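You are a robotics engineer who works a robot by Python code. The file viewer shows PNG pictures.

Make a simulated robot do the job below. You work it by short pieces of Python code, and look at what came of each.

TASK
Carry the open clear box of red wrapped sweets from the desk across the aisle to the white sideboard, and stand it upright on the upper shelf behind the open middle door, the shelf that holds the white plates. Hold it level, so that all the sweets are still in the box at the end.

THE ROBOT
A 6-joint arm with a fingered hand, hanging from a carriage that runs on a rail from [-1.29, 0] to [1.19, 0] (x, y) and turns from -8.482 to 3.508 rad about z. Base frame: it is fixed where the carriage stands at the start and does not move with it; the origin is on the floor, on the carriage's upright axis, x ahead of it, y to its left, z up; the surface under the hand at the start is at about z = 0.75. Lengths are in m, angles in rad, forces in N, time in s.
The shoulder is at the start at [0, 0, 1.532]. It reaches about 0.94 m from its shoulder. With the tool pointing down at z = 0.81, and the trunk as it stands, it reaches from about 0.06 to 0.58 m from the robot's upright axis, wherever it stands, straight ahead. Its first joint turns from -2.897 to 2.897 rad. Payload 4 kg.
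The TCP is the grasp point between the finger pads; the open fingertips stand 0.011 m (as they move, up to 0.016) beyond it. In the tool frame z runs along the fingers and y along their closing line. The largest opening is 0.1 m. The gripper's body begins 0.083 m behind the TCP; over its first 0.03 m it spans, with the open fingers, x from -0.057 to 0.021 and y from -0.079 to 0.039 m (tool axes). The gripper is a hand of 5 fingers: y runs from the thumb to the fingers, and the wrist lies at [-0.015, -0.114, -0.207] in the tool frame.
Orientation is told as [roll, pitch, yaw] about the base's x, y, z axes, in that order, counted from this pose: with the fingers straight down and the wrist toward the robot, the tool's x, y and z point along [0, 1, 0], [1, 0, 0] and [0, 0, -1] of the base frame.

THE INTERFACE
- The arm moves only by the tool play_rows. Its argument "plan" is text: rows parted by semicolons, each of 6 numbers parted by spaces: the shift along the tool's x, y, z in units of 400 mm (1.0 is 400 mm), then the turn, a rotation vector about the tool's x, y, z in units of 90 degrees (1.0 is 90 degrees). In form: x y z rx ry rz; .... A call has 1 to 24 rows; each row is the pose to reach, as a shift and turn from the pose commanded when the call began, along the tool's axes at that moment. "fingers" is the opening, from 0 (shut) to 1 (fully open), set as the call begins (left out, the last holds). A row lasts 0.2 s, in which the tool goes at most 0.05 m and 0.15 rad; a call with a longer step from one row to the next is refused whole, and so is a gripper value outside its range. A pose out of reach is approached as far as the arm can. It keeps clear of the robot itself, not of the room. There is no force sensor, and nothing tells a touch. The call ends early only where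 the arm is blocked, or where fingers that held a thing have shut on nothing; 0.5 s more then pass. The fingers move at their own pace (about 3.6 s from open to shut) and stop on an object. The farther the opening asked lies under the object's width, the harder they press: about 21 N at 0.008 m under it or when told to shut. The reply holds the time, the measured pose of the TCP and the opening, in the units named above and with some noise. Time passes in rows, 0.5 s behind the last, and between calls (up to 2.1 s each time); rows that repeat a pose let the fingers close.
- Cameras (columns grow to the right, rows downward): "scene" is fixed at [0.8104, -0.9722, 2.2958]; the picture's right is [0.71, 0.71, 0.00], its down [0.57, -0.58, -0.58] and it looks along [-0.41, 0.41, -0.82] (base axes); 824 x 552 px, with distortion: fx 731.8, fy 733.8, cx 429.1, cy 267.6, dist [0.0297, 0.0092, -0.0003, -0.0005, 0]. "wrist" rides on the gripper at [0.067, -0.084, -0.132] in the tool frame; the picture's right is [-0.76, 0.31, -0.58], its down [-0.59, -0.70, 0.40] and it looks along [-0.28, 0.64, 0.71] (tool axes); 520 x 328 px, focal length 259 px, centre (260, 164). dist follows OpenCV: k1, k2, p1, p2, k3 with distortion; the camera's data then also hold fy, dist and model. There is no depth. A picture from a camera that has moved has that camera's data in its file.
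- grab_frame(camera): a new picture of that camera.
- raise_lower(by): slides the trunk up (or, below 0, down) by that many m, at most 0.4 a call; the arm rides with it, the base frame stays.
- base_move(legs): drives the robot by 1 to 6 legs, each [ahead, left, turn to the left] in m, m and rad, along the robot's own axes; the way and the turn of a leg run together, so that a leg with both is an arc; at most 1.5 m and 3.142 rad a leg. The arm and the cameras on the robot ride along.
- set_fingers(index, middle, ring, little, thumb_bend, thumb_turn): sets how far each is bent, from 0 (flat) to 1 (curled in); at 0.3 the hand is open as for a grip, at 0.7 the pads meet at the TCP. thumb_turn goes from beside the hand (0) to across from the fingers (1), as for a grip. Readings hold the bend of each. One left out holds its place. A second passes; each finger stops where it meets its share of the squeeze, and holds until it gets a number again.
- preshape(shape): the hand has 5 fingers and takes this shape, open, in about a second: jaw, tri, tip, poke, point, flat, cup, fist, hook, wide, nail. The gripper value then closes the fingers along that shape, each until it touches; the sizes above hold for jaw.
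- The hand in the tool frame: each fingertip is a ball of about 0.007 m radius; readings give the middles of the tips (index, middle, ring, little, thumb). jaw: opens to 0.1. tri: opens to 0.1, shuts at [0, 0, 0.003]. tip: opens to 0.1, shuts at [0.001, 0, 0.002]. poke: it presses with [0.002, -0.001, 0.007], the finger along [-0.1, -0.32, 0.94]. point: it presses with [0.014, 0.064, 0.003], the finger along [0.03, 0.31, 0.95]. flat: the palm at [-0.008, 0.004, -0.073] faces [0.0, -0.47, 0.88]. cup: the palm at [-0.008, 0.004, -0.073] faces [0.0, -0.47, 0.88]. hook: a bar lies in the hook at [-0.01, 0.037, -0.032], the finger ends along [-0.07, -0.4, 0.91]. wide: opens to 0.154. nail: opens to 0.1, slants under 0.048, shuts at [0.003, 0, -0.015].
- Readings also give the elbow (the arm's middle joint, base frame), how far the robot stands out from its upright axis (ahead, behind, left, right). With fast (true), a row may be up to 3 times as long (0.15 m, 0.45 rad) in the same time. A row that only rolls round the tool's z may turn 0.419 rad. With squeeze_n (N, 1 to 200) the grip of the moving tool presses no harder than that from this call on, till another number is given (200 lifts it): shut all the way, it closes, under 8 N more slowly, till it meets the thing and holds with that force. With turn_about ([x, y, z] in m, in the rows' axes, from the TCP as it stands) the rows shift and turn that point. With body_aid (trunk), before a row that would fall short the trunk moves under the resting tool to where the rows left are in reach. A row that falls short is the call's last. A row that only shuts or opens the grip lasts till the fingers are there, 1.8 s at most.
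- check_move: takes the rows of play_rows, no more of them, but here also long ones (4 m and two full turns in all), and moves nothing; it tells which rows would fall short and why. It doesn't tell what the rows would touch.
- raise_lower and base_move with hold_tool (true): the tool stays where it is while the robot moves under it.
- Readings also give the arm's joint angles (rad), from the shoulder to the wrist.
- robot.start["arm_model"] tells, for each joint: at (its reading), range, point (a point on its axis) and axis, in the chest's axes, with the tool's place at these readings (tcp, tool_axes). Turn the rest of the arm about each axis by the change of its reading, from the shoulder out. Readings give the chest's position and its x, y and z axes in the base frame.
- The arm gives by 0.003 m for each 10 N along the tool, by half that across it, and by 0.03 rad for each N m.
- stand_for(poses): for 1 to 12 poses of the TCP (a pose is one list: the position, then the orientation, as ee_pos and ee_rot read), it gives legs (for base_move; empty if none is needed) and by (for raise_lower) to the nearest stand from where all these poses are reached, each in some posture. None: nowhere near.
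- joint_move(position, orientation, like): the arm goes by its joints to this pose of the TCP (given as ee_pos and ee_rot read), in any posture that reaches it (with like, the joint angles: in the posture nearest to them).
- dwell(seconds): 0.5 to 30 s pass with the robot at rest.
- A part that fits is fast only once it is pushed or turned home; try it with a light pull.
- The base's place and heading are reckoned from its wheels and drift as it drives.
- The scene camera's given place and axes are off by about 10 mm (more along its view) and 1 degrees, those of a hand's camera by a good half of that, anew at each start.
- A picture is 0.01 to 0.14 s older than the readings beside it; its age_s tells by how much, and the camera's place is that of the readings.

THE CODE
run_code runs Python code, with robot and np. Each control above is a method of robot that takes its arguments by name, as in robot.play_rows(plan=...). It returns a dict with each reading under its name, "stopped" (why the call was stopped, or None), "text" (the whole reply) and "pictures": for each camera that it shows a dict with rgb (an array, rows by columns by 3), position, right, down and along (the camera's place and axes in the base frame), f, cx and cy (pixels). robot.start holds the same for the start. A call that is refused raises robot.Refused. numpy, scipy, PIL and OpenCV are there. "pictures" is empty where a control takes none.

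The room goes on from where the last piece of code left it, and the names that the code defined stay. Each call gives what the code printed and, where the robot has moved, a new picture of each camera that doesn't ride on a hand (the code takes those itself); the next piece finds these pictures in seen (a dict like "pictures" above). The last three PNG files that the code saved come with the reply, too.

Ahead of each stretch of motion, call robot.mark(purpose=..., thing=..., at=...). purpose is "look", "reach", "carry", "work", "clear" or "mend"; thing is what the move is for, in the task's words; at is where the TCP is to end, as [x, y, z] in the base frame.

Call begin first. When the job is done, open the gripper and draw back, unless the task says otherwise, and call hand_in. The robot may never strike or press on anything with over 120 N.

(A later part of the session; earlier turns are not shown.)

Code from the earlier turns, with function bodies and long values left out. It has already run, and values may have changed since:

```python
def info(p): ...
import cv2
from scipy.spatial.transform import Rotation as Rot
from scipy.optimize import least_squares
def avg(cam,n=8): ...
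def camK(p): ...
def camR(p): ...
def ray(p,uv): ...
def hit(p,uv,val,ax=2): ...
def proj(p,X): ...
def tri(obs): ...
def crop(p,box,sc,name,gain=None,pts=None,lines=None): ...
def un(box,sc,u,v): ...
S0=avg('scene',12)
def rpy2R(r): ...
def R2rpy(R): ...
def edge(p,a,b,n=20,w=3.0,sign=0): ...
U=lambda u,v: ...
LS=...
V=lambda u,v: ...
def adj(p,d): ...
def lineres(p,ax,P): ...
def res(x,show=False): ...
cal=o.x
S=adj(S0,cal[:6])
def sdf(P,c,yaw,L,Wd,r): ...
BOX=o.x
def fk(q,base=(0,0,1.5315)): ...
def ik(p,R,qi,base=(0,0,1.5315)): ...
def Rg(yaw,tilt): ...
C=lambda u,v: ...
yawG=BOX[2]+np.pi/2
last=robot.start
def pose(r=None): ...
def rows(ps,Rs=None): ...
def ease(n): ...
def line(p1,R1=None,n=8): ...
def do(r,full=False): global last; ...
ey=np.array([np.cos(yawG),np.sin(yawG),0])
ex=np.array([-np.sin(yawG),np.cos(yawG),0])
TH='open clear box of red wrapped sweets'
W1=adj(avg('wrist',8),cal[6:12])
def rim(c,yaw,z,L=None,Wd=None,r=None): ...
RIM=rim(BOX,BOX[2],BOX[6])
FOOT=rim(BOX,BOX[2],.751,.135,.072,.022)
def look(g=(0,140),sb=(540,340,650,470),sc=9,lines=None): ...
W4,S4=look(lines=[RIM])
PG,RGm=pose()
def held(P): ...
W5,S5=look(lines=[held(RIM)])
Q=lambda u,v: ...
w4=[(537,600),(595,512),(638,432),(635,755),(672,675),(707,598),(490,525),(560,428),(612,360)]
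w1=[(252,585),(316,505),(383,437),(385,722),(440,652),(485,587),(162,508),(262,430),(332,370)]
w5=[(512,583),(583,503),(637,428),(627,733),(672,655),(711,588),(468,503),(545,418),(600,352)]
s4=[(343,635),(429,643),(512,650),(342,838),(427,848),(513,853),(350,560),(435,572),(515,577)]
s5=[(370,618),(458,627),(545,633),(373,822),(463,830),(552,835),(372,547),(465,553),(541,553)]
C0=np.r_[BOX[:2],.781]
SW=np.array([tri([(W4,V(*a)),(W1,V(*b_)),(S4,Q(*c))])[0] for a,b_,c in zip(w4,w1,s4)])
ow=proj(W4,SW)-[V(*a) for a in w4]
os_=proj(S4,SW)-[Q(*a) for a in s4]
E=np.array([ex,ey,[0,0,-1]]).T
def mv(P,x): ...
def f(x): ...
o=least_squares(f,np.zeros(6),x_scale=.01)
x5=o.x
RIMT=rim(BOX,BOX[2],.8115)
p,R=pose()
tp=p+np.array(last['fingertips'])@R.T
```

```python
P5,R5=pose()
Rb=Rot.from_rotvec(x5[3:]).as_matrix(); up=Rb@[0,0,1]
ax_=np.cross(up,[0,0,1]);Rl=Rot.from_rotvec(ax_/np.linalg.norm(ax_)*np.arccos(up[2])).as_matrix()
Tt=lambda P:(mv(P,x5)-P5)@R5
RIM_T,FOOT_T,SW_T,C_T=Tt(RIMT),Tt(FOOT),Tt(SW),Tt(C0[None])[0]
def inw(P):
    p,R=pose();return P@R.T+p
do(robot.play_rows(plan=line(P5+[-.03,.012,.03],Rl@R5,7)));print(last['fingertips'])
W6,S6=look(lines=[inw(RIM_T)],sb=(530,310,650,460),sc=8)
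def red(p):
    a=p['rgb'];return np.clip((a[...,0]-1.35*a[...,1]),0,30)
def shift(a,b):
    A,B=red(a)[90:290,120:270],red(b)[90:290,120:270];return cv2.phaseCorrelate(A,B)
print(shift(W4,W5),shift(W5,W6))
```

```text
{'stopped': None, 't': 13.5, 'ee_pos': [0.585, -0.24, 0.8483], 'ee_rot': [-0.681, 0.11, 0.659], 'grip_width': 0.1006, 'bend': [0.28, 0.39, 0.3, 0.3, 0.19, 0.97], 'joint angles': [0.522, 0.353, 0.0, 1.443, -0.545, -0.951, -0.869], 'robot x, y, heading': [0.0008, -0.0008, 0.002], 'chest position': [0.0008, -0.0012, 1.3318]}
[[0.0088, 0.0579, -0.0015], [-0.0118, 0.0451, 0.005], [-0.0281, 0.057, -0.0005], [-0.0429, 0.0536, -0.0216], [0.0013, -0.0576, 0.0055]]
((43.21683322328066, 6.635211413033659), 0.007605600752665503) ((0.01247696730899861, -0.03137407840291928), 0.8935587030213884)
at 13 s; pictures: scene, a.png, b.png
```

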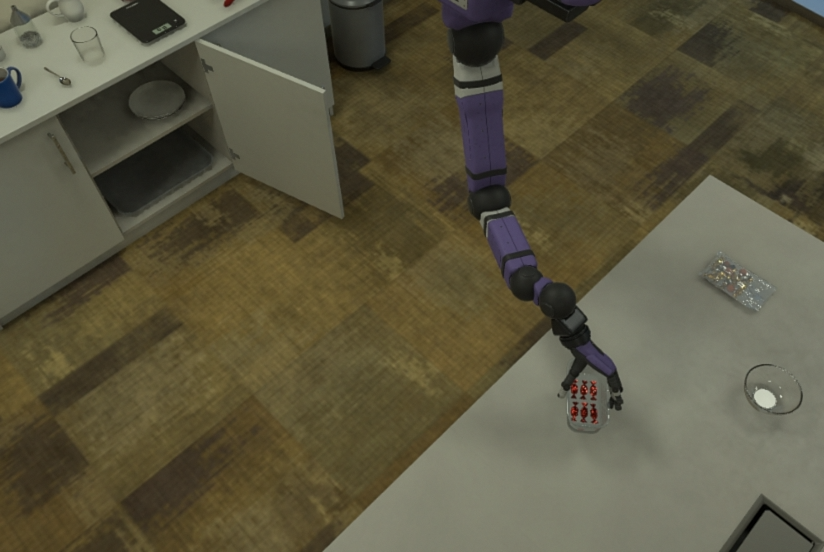

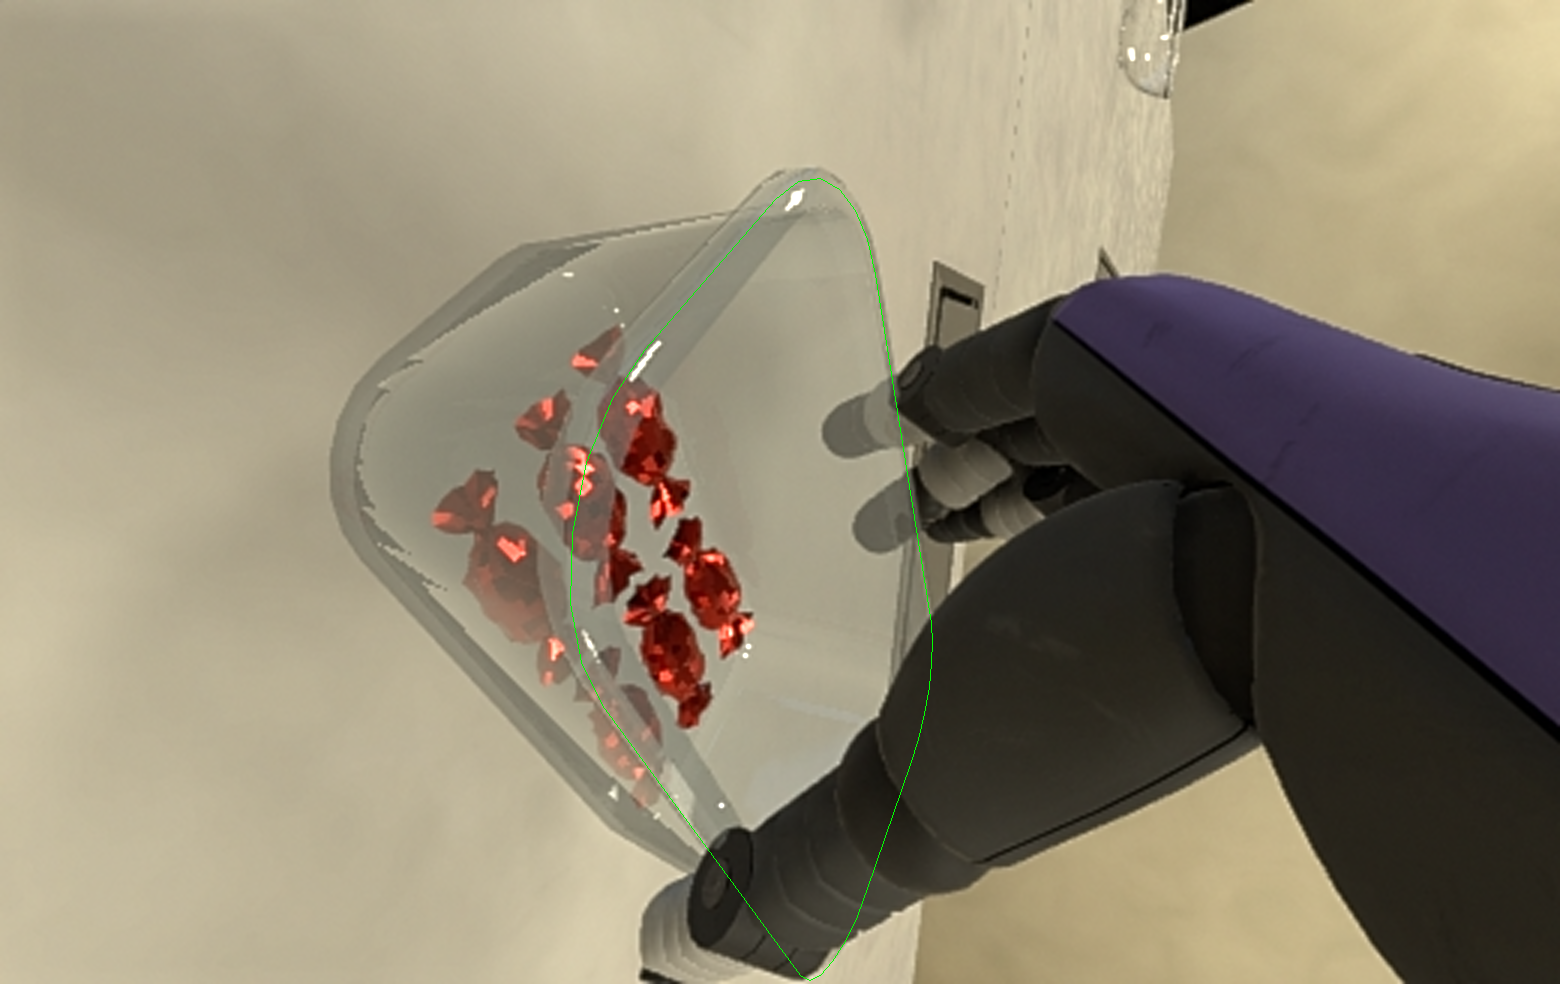

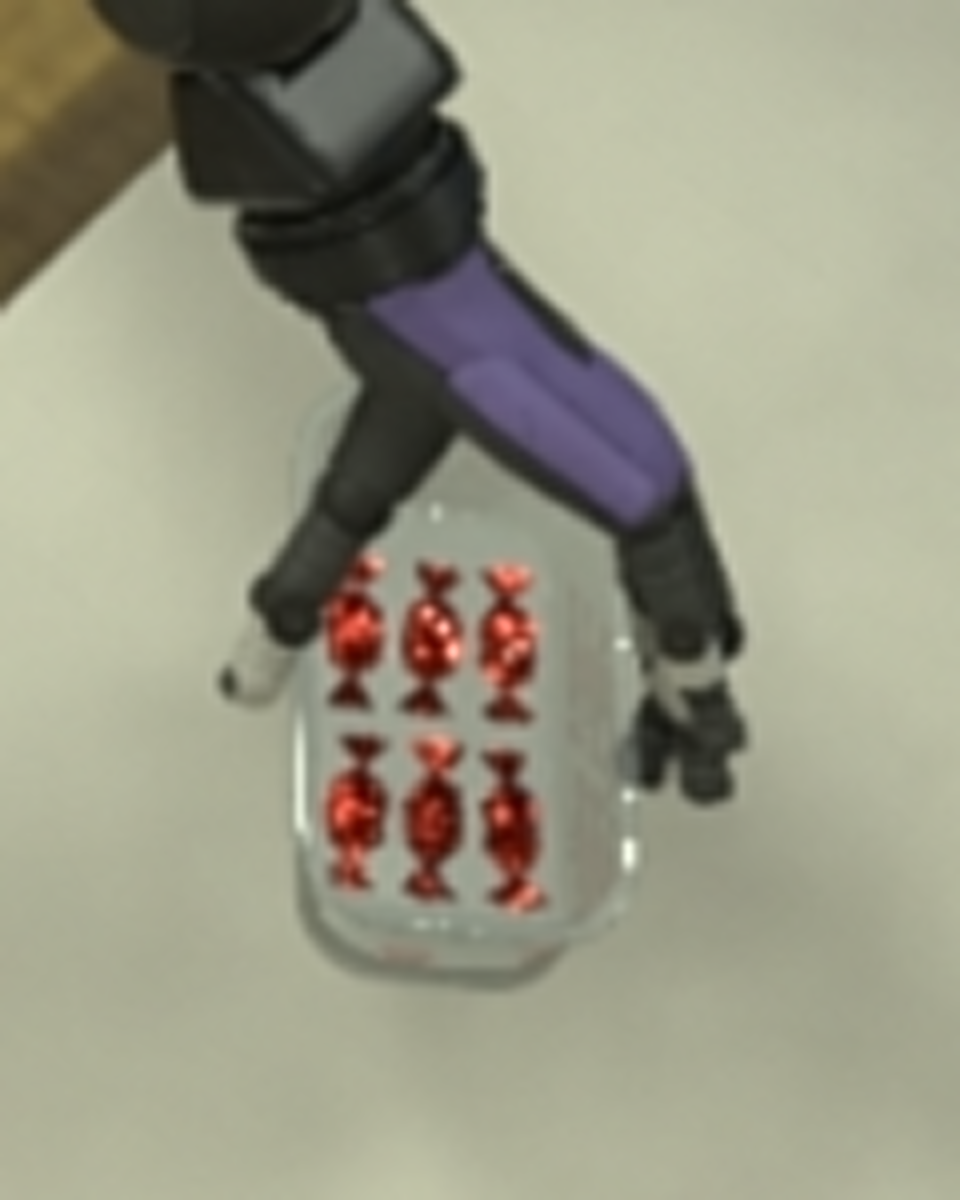

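```python
RLEV=Rl@R5
robot.mark(purpose='carry',thing=TH,at=[-0.94,-0.62,0.57])
do(robot.base_move(legs=[[-0.85,0,0],[0,0,-1.33]]));print(last['fingertips'])
L7=last
W7,S7=look(sb=(0,0,400,320),sc=4);print(shift(W6,W7))
```

```text
{'stopped': None, 't': 21.1, 'ee_pos': [-0.954, -0.6224, 0.8485], 'ee_rot': [-0.682, 0.108, -0.693], 'grip_width': 0.1006, 'bend': [0.28, 0.39, 0.3, 0.3, 0.19, 0.97], 'joint angles': [0.524, 0.354, 0.0, 1.442, -0.548, -0.949, -0.867], 'robot x, y, heading': [-0.8438, 0.001, -1.354], 'chest position': [-0.8459, 0.0012, 1.3308]}
[[0.0088, 0.0579, -0.0015], [-0.0118, 0.0451, 0.005], [-0.0281, 0.057, -0.0005], [-0.0429, 0.0536, -0.0216], [0.0, -0.0565, 0.0054]]
((0.2767761751076421, 0.09587780954977632), 0.5301458535460264)
at 21 s; pictures: scene, a.png, b.png
```

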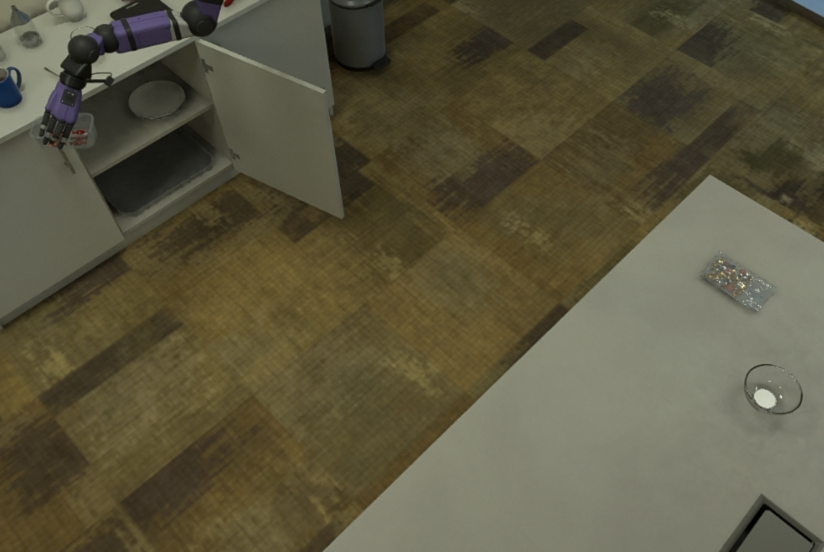

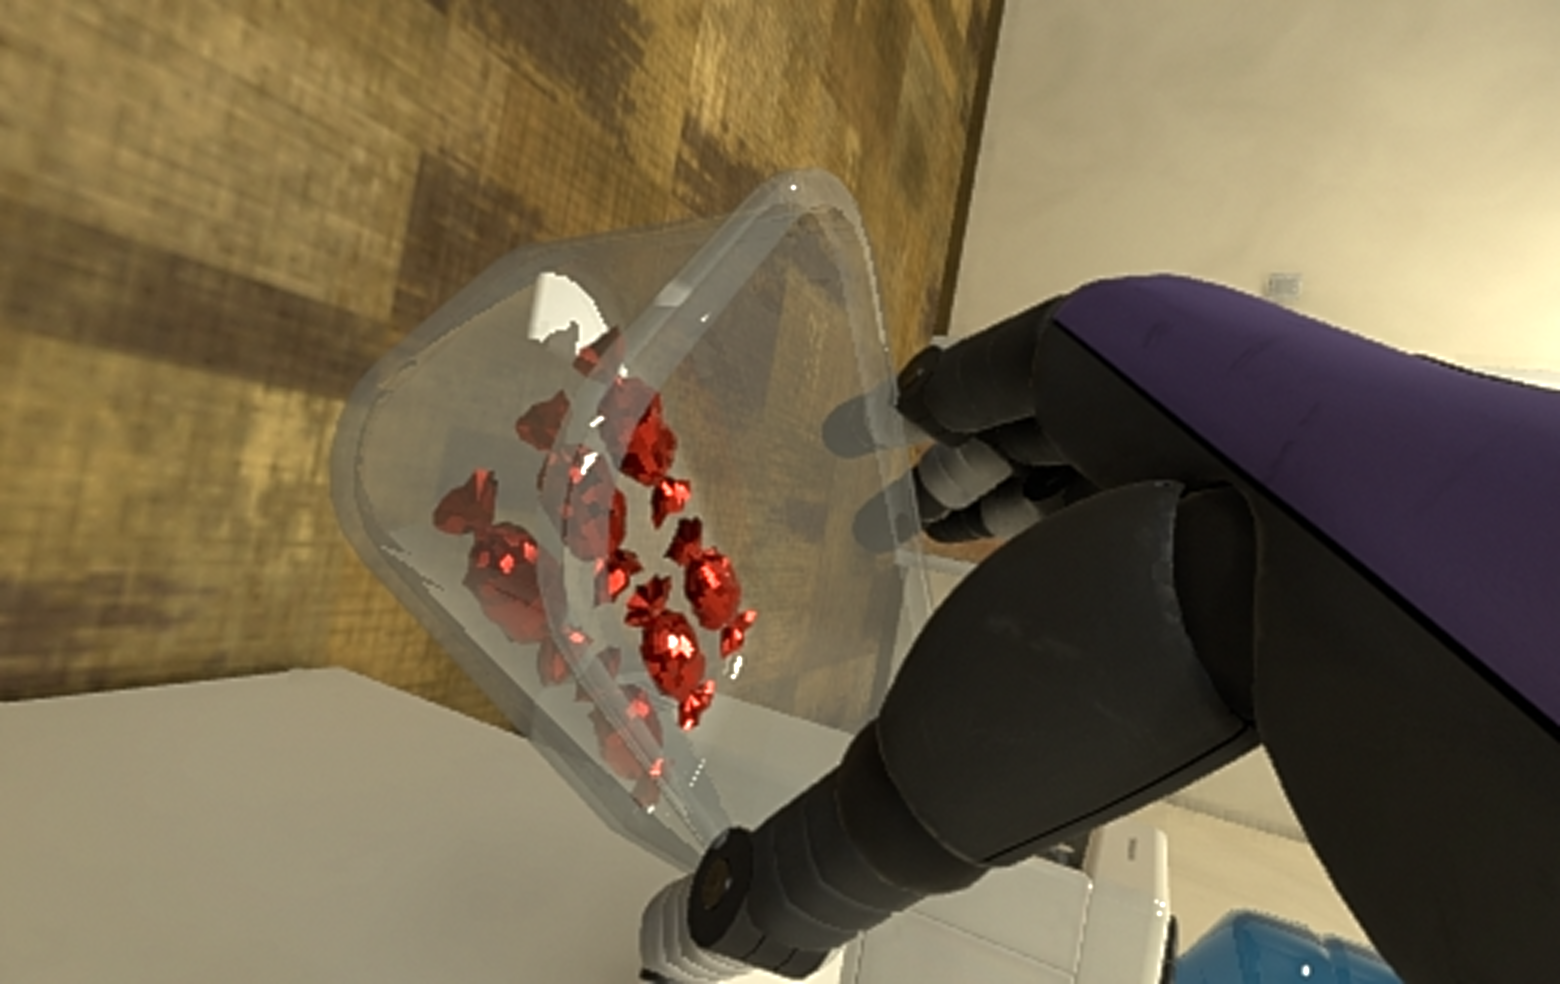

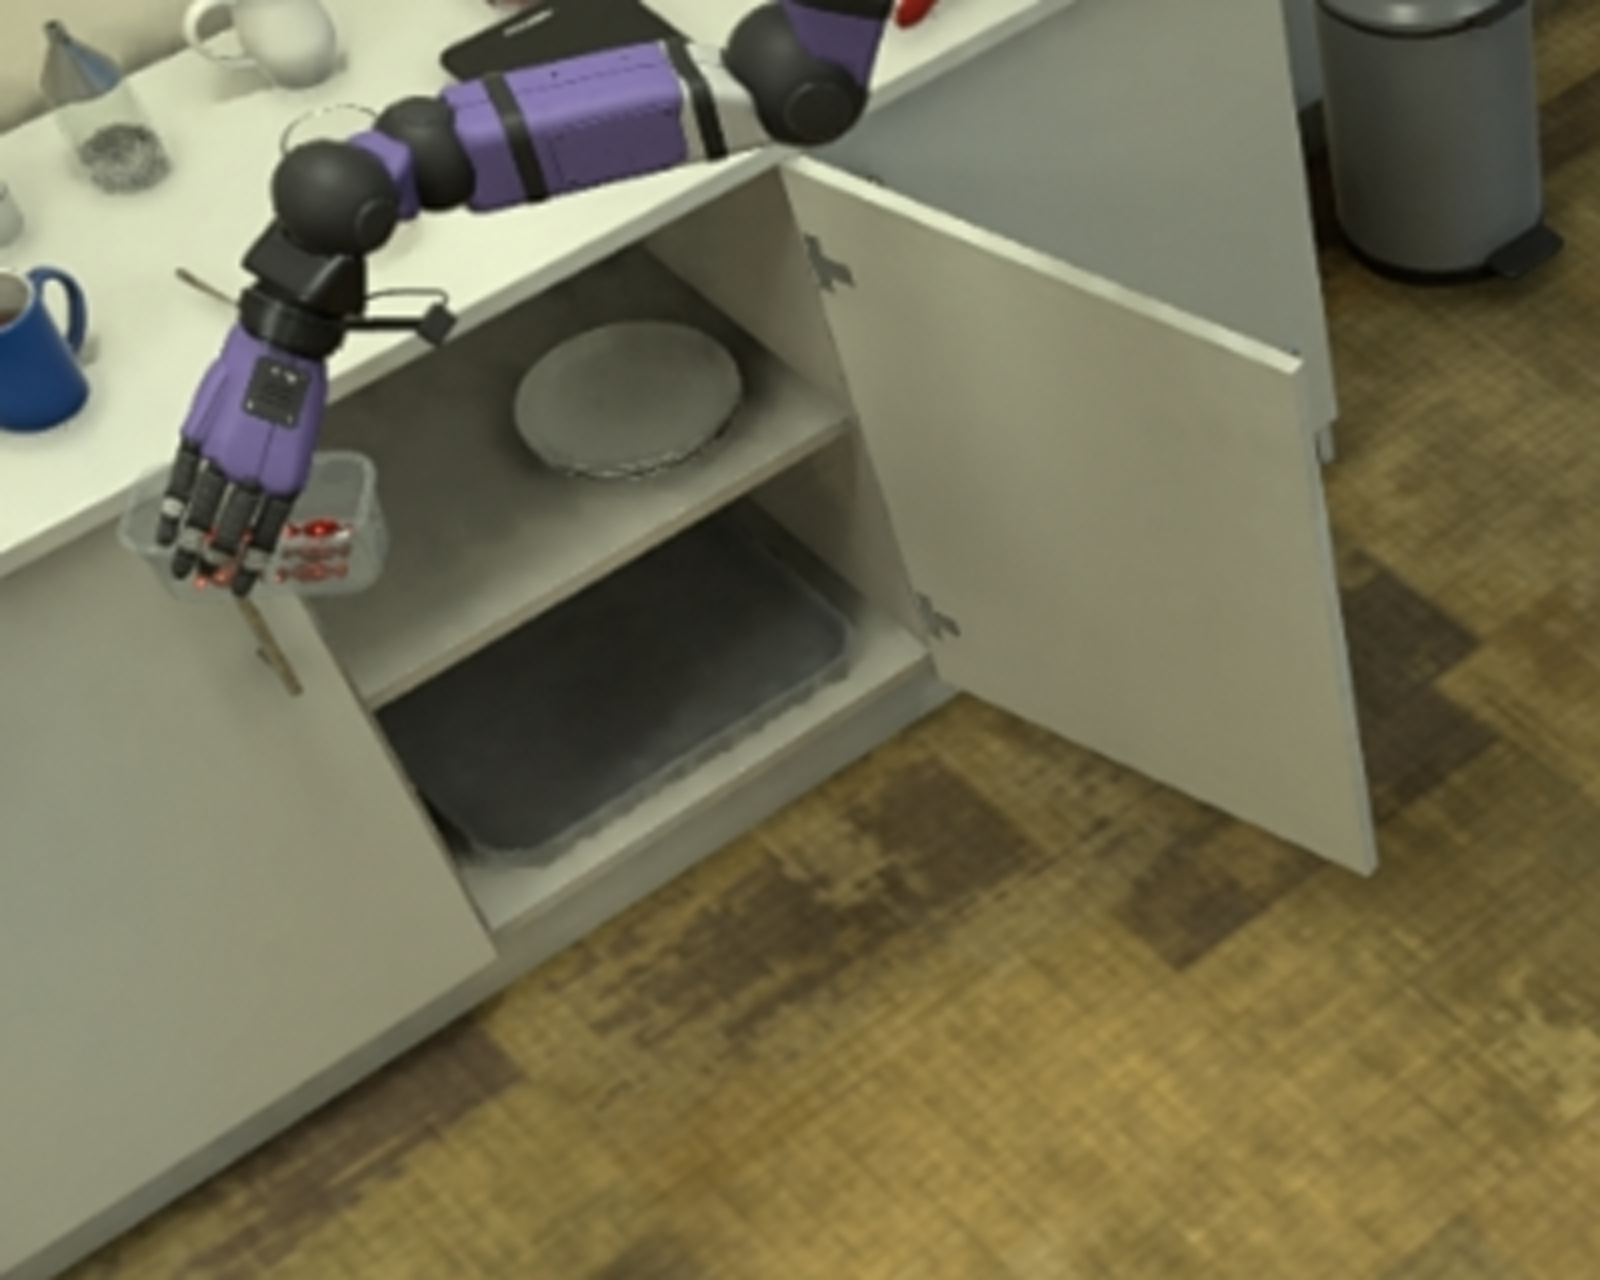

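```python
def base(r=None):
    r=r or last; return (r['robot x, y, heading'][0],r['robot x, y, heading'][2],r['chest position'][2])
pp,RR,pts=fk(last['joint angles'],base());print(pp,pts[3:])
print(proj(S,pts[3:6]),U(425,153),U(333,198))
def line2(obs,ax=1):
    # line along axis ax seen in several pictures -> the two other coordinates
    A=[];b=[]
    for p,uv in obs:
        o,d=ray(p,uv);o=np.delete(o,ax);d=np.delete(d,ax);n=np.array([-d[1],d[0]])/np.linalg.norm(d);A.append(n);b.append(n@o)
    x=np.linalg.lstsq(np.array(A),np.array(b),rcond=None)[0];return x,np.array(A)@x-b
print('door bottom x,z',line2([(W7,V(10,702)),(W7,V(330,668)),(S,U(497,957)),(S,U(125,1195))]))
def Rz(a): return Rot.from_euler('z',a).as_matrix()
def Rlev(yaw): return Rz(yaw-yawG-np.radians(.7))@RLEV
q=np.array(last['joint angles']);B=base()[:2]+(1.052,)
for P,yw in [((-.954,-.622,.57),-.69),((-1.0,-.5,.53),-1.2),((-1.05,-.42,.50),-1.57),((-1.2,-.42,.48),-1.57),((-1.32,-.42,.48),-1.57),((-1.32,-.42,.455),-1.57),((-1.32,-.42,.455),-1.9),((-1.05,-.42,.50),-1.9)]:
    q,e,d=ik(np.array(P),Rlev(yw),q,B);print(P,yw,q,round(e,4),round(d,2),fk(q,B)[2][3:6].ravel())
print((FOOT_T@RLEV.T)[:,2].mean(), Rlev(-1.57)@C_T)
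```

```text
[-0.9528 -0.6227  0.8484] [[-0.8934 -0.1562  0.9957]
 [-0.9695 -0.3962  1.015 ]
 [-0.9504 -0.4705  1.0298]
 [-0.9442 -0.5213  0.9821]]
[[199.5795  18.437 ]
 [107.296   38.4922]
 [ 84.2159  49.6756]] (105.875, 37.875) (82.875, 49.125)
door bottom x,z (array([-1.1984,  0.0743]), array([-0.0002,  0.0002,  0.0003, -0.0003]))
(-0.954, -0.622, 0.57) -0.69 [ 0.5249  0.3527  0.      1.4457 -0.5455 -0.9524 -0.8661] 0.0 -0.71 [-0.8934 -0.1557  0.7166 -0.9697 -0.3956  0.7365 -0.9508 -0.4699  0.7515]
(-1.0, -0.5, 0.53) -1.2 [ 0.3651  0.0375  0.      1.7374  0.3098 -0.947  -1.1115] 0.0 -0.54 [-0.8514 -0.0508  0.6825 -0.8887 -0.3002  0.6965 -0.923  -0.3688  0.7115]
(-1.05, -0.42, 0.5) -1.57 [ 0.3197 -0.0381  0.      1.7363  0.7463 -0.8478 -1.1452] 0.0 -0.55 [-0.8462 -0.0232  0.6797 -0.8722 -0.2744  0.6743 -0.9308 -0.3256  0.6815]
(-1.2, -0.42, 0.48) -1.57 [ 0.8121  0.1004  0.      1.5087  0.1753 -0.7883 -1.036 ] 0.0 -0.73 [-0.8856 -0.0617  0.6865 -1.0264 -0.2695  0.6586 -1.0808 -0.3256  0.6615]
(-1.32, -0.42, 0.48) -1.57 [ 1.0605  0.3349  0.      1.1906 -0.0763 -0.7054 -1.0316] 0.0 -0.86 [-0.9614 -0.1046  0.7138 -1.1466 -0.2694  0.6651 -1.2008 -0.3256  0.6615]
(-1.32, -0.42, 0.455) -1.57 [ 1.0596  0.3517  0.      1.0882 -0.0705 -0.62   -1.0395] 0.0 -0.86 [-0.9655 -0.1085  0.7165 -1.1468 -0.27    0.6468 -1.2008 -0.3256  0.6365]
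(-1.32, -0.42, 0.455) -1.9 [ 0.894   0.4165  0.      0.9853  0.3657 -0.5943 -0.9447] 0.0 -0.83 [-0.9594 -0.1437  0.7278 -1.1098 -0.3307  0.6489 -1.1766 -0.3693  0.6365]
(-1.05, -0.42, 0.5) -1.9 [ 0.1881  0.1378  0.      1.539   1.2181 -0.7919 -1.1632] 0.0 -0.67 [-0.8413 -0.0881  0.6895 -0.8341 -0.3403  0.6787 -0.9066 -0.3693  0.6815]
-0.04849347167692851 [ 0.0074  0.0037 -0.0185]
at 21 s; pictures: none, as the robot has not moved
```

```python
robot.mark(purpose='carry',thing=TH,at=[-1.07,-0.44,0.51])
do(robot.raise_lower(by=-0.275))
W8=adj(avg('wrist',6),cal[6:12]);print(shift(W7,W8))
pl=line([-1.07,-.44,.51],Rlev(-np.pi/2),13)
c=robot.check_move(plan=pl);print(c['text'])
if not last['stopped'] and c['text'].startswith('every row'):
    do(robot.play_rows(plan=pl));print(last['fingertips'])
W9,S9=look(g=(0,150),sb=(0,0,400,320),sc=4);print(shift(W7,W9))
crop(W8,(0,0,520,328),3,'c.png',(0,150))
```

```text
{'stopped': None, 't': 25.0, 'ee_pos': [-0.9525, -0.622, 0.5747], 'ee_rot': [-0.682, 0.11, -0.693], 'grip_width': 0.1006, 'bend': [0.28, 0.39, 0.3, 0.3, 0.19, 0.97], 'joint angles': [0.522, 0.356, 0.0, 1.442, -0.545, -0.951, -0.869], 'robot x, y, heading': [-0.8438, 0.001, -1.352], 'chest position': [-0.8452, 0.0007, 1.0567]}
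((0.02868502854283861, -0.04345704185453769), 0.9052516009439309)
every row is in reach
fingertips at the last pose, as now bent (base frame): [[-1.064, -0.498, 0.498], [-1.084, -0.485, 0.507], [-1.093, -0.499, 0.52], [-1.092, -0.498, 0.546], [-1.073, -0.383, 0.51]]
{'stopped': None, 't': 28.0, 'ee_pos': [-1.0712, -0.4422, 0.509], 'ee_rot': [-0.677, 0.106, -1.579], 'grip_width': 0.1006, 'bend': [0.28, 0.39, 0.3, 0.3, 0.19, 0.97], 'joint angles': [0.384, 0.026, 0.0, 1.679, 0.681, -0.859, -1.138], 'robot x, y, heading': [-0.8438, 0.001, -1.352], 'chest position': [-0.8452, 0.0007, 1.0567]}
[[0.0088, 0.0579, -0.0015], [-0.0118, 0.0451, 0.005], [-0.0281, 0.057, -0.0005], [-0.0429, 0.0536, -0.0216], [0.0, -0.0565, 0.0054]]
((-0.2576203327757298, -0.14140382470264967), 0.6620825895177386)
at 28 s; pictures: scene, a.png, b.png, c.png
```

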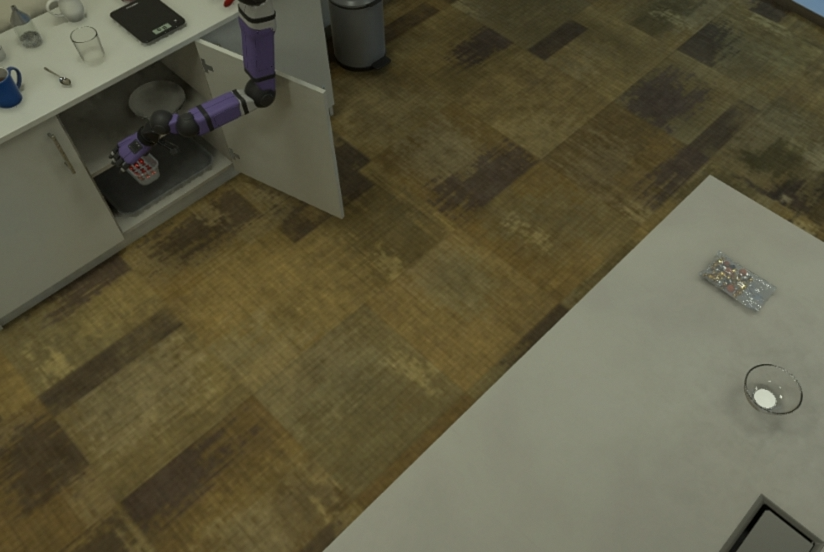

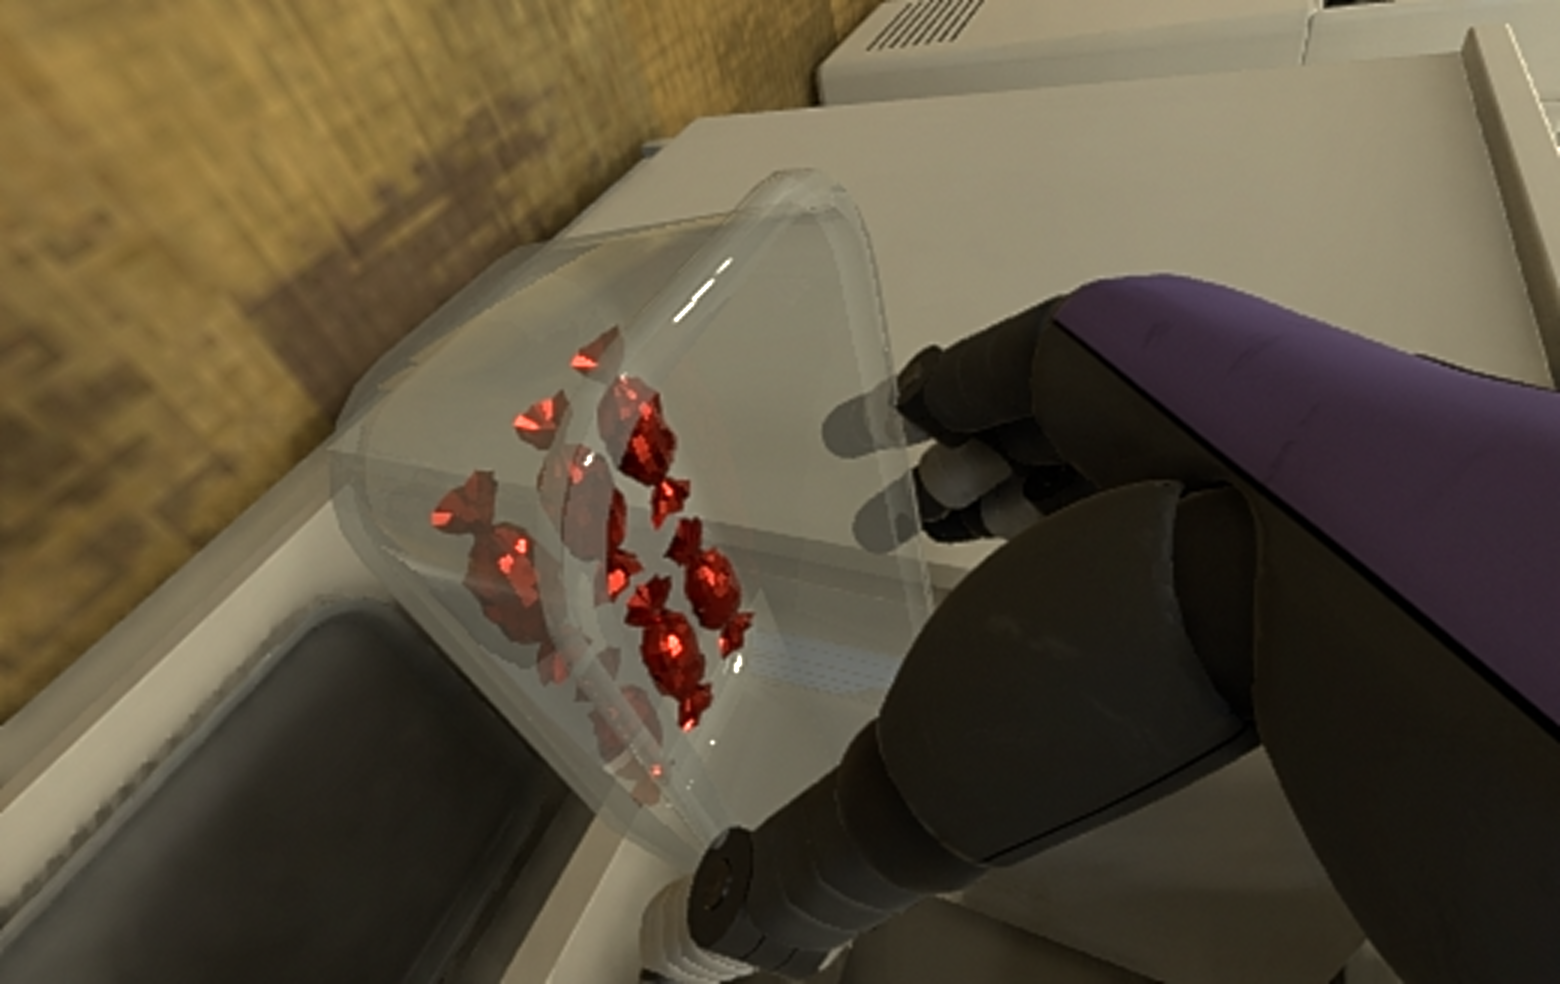

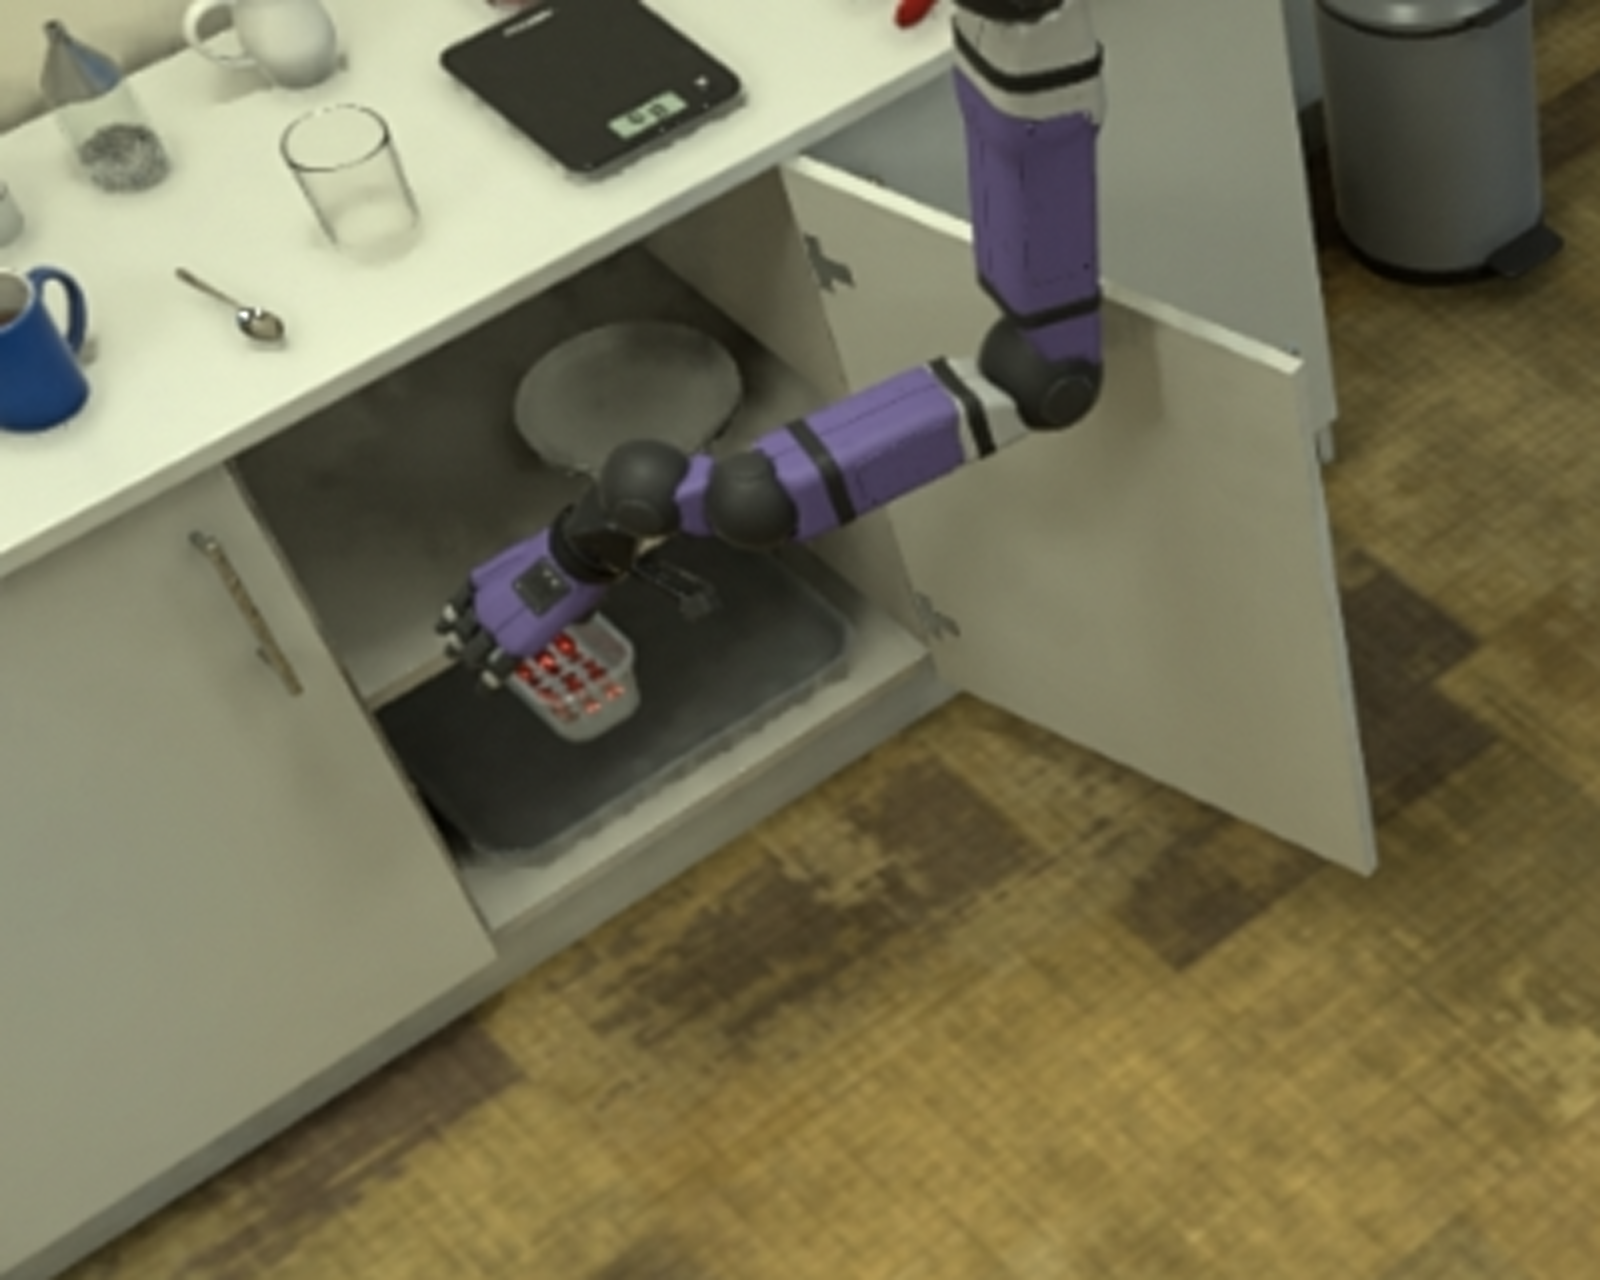

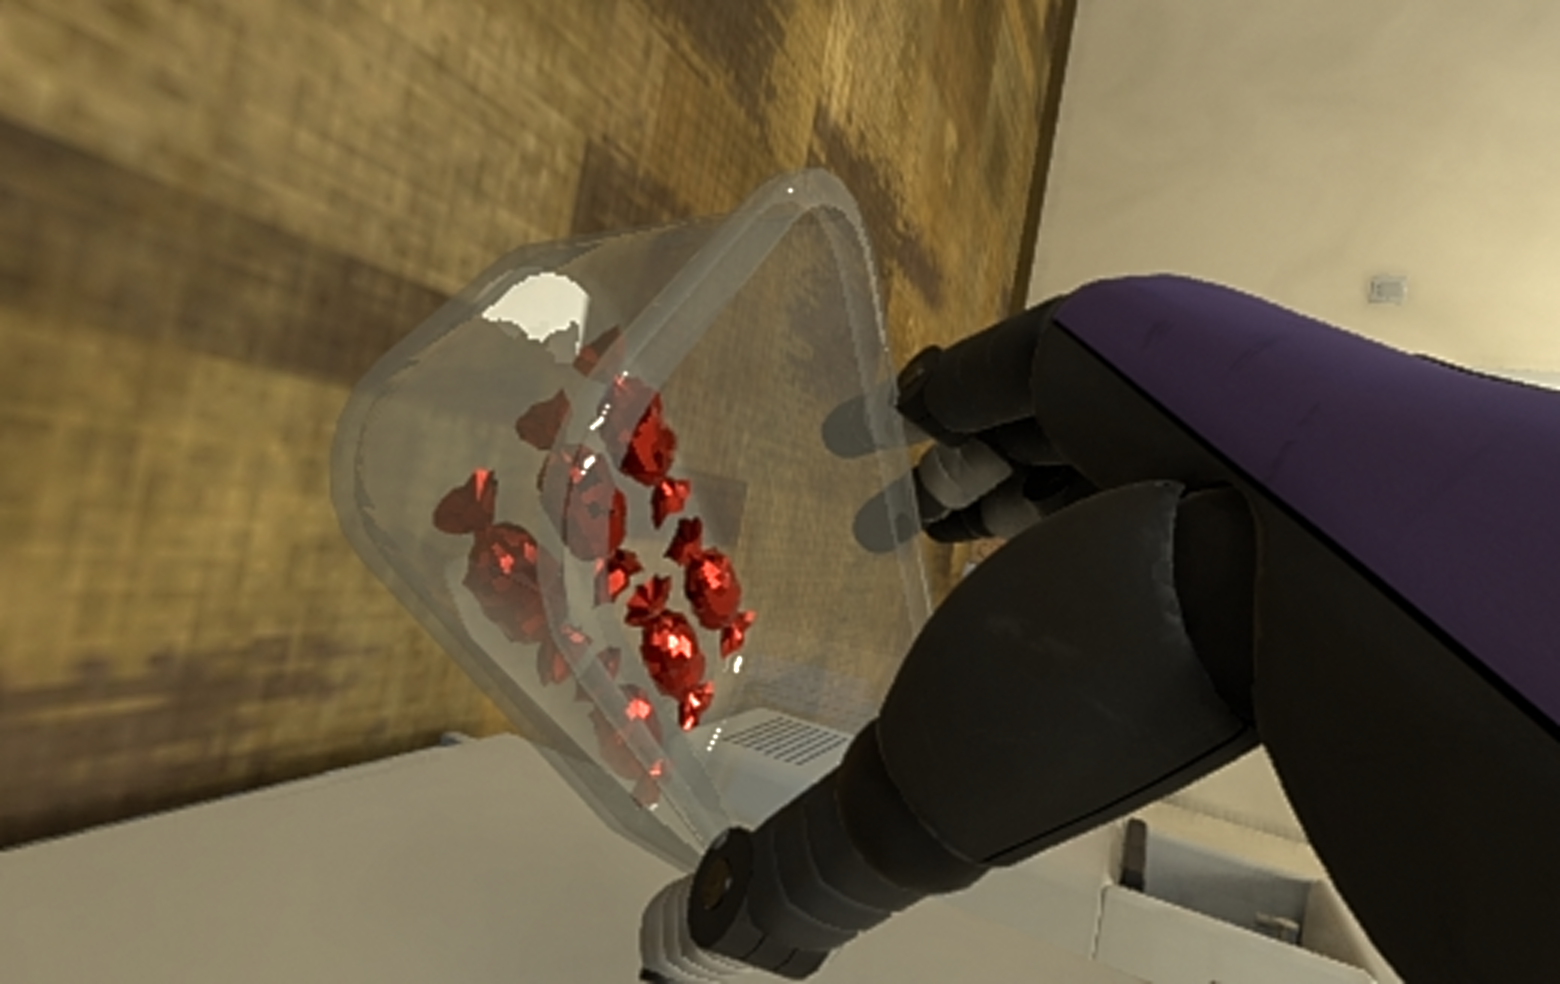

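```python
pp,RR,pts=fk(last['joint angles'],base());print(pp,pts[3:])
print(proj(S,pts[4:6]),U(750,503),U(644,485))
print('door edge xy',line2([(W9,V(329,450)),(W9,V(960,568))]+[(S,u) for u in LS['doorL2'][1][[0,-1]]],2))
print('door edge xy',line2([(W9,V(329,450)),(W9,V(960,568)),(S,U(497,957))],2))
print('door corner',tri([(W9,V(329,450)),(S,U(497,957))]))
print('far corner',tri([(W7,V(338,668)),(W8,V(517,735)),(W9,V(698,118))]),tri([(W7,V(338,668)),(W8,V(517,735)),(W9,V(698,118)),(S,(1,324))]))
print('shelf under',line2([(W9,V(502,980)),(W9,V(596,815))]+[(S,u) for u in LS['shelf'][1][[0,-1]]]))
print('top edge',line2([(W9,V(1507,25)),(W9,V(1558,158))]+[(S,u) for u in LS['top'][1][[0,5]]]))
print('top under',line2([(W9,V(1475,28)),(W9,V(1558,300)),(S,U(230,457)),(S,U(600,257))]))
print('plinth',hit(W9,V(0,722),0),hit(W9,V(320,447),0),hit(W9,V(643,152),0),hit(W8,V(443,737),0))
for x in (-1.19,-1.2,-1.21,-1.22,-1.23): print(x,[hit(W9,V(*u),x,0) for u in [(548,982),(622,842),(760,590),(502,980)]],hit(S,U(365,700),x,0))
print('door top',hit(W9,V(1462,55),-1.19,0),hit(W9,V(1553,385),-1.19,0))
crop(W9,(90,130,340,328),6,'a.png',(25,100))
crop(S0,(170,25,260,185),9,'b.png',(20,130))
```

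```text
[-1.0704 -0.4415  0.5094] [[-0.8516 -0.0465  0.6866]
 [-0.8931 -0.2956  0.683 ]
 [-0.9515 -0.3469  0.6911]
 [-0.9868 -0.3839  0.6433]]
[[188.249  124.8324]
 [162.5851 121.7245]] (187.125, 125.375) (160.625, 120.875)
door edge xy (array([-1.1918, -0.5605]), array([-0.0002,  0.0002,  0.    , -0.    ]))
door edge xy (array([-1.2004, -0.5671]), array([-0.0002,  0.0002, -0.    ]))
door corner (array([-1.2   , -0.5671,  0.0727]), [np.float64(0.0002685583546612051), np.float64(0.0002685583546614691)])
far corner (array([-1.1947, -1.0778,  0.088 ]), [np.float64(0.0024946537143734093), np.float64(0.006048012960727603), np.float64(0.004364477747915387)]) (array([-1.1892, -1.0737,  0.0852]), [np.float64(0.006803615075692106), np.float64(0.012359193550237811), np.float64(0.0028329869961013117), np.float64(0.0207333305671033)])
shelf under (array([-1.2248,  0.3859]), array([ 0.0002, -0.0002,  0.0002, -0.0002]))
top edge (array([-1.1846,  0.7295]), array([ 0.0005, -0.0005, -0.0001,  0.0001]))
top under (array([-1.184 ,  0.7116]), array([ 0.0011, -0.0012, -0.0007,  0.0007]))
plinth [-1.2276 -0.3527  0.    ] [-1.2313 -0.5925  0.    ] [-1.2238 -1.0766  0.    ] [-1.2233 -1.075   0.    ]
-1.19 [array([-1.19  , -0.3705,  0.4239]), array([-1.19  , -0.4153,  0.4232]), array([-1.19  , -0.5275,  0.4236]), array([-1.19  , -0.3652,  0.4088])] [-1.19   -0.561   0.4327]
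-1.2 [array([-1.2   , -0.3708,  0.418 ]), array([-1.2   , -0.4173,  0.4173]), array([-1.2   , -0.5339,  0.4176]), array([-1.2   , -0.3652,  0.4023])] [-1.2    -0.559   0.4234]
-1.21 [array([-1.21  , -0.371 ,  0.4121]), array([-1.21  , -0.4193,  0.4113]), array([-1.21  , -0.5403,  0.4117]), array([-1.21  , -0.3652,  0.3958])] [-1.21   -0.5569  0.4142]
-1.22 [array([-1.22  , -0.3712,  0.4062]), array([-1.22  , -0.4213,  0.4054]), array([-1.22  , -0.5467,  0.4058]), array([-1.22  , -0.3653,  0.3893])] [-1.22   -0.5549  0.4049]
-1.23 [array([-1.23  , -0.3715,  0.4003]), array([-1.23  , -0.4233,  0.3995]), array([-1.23  , -0.5532,  0.3999]), array([-1.23  , -0.3653,  0.3828])] [-1.23   -0.5528  0.3956]
door top [-1.19   -1.0621  0.7051] [-1.19   -0.7049  0.7037]
at 28 s; pictures: a.png, b.png
```

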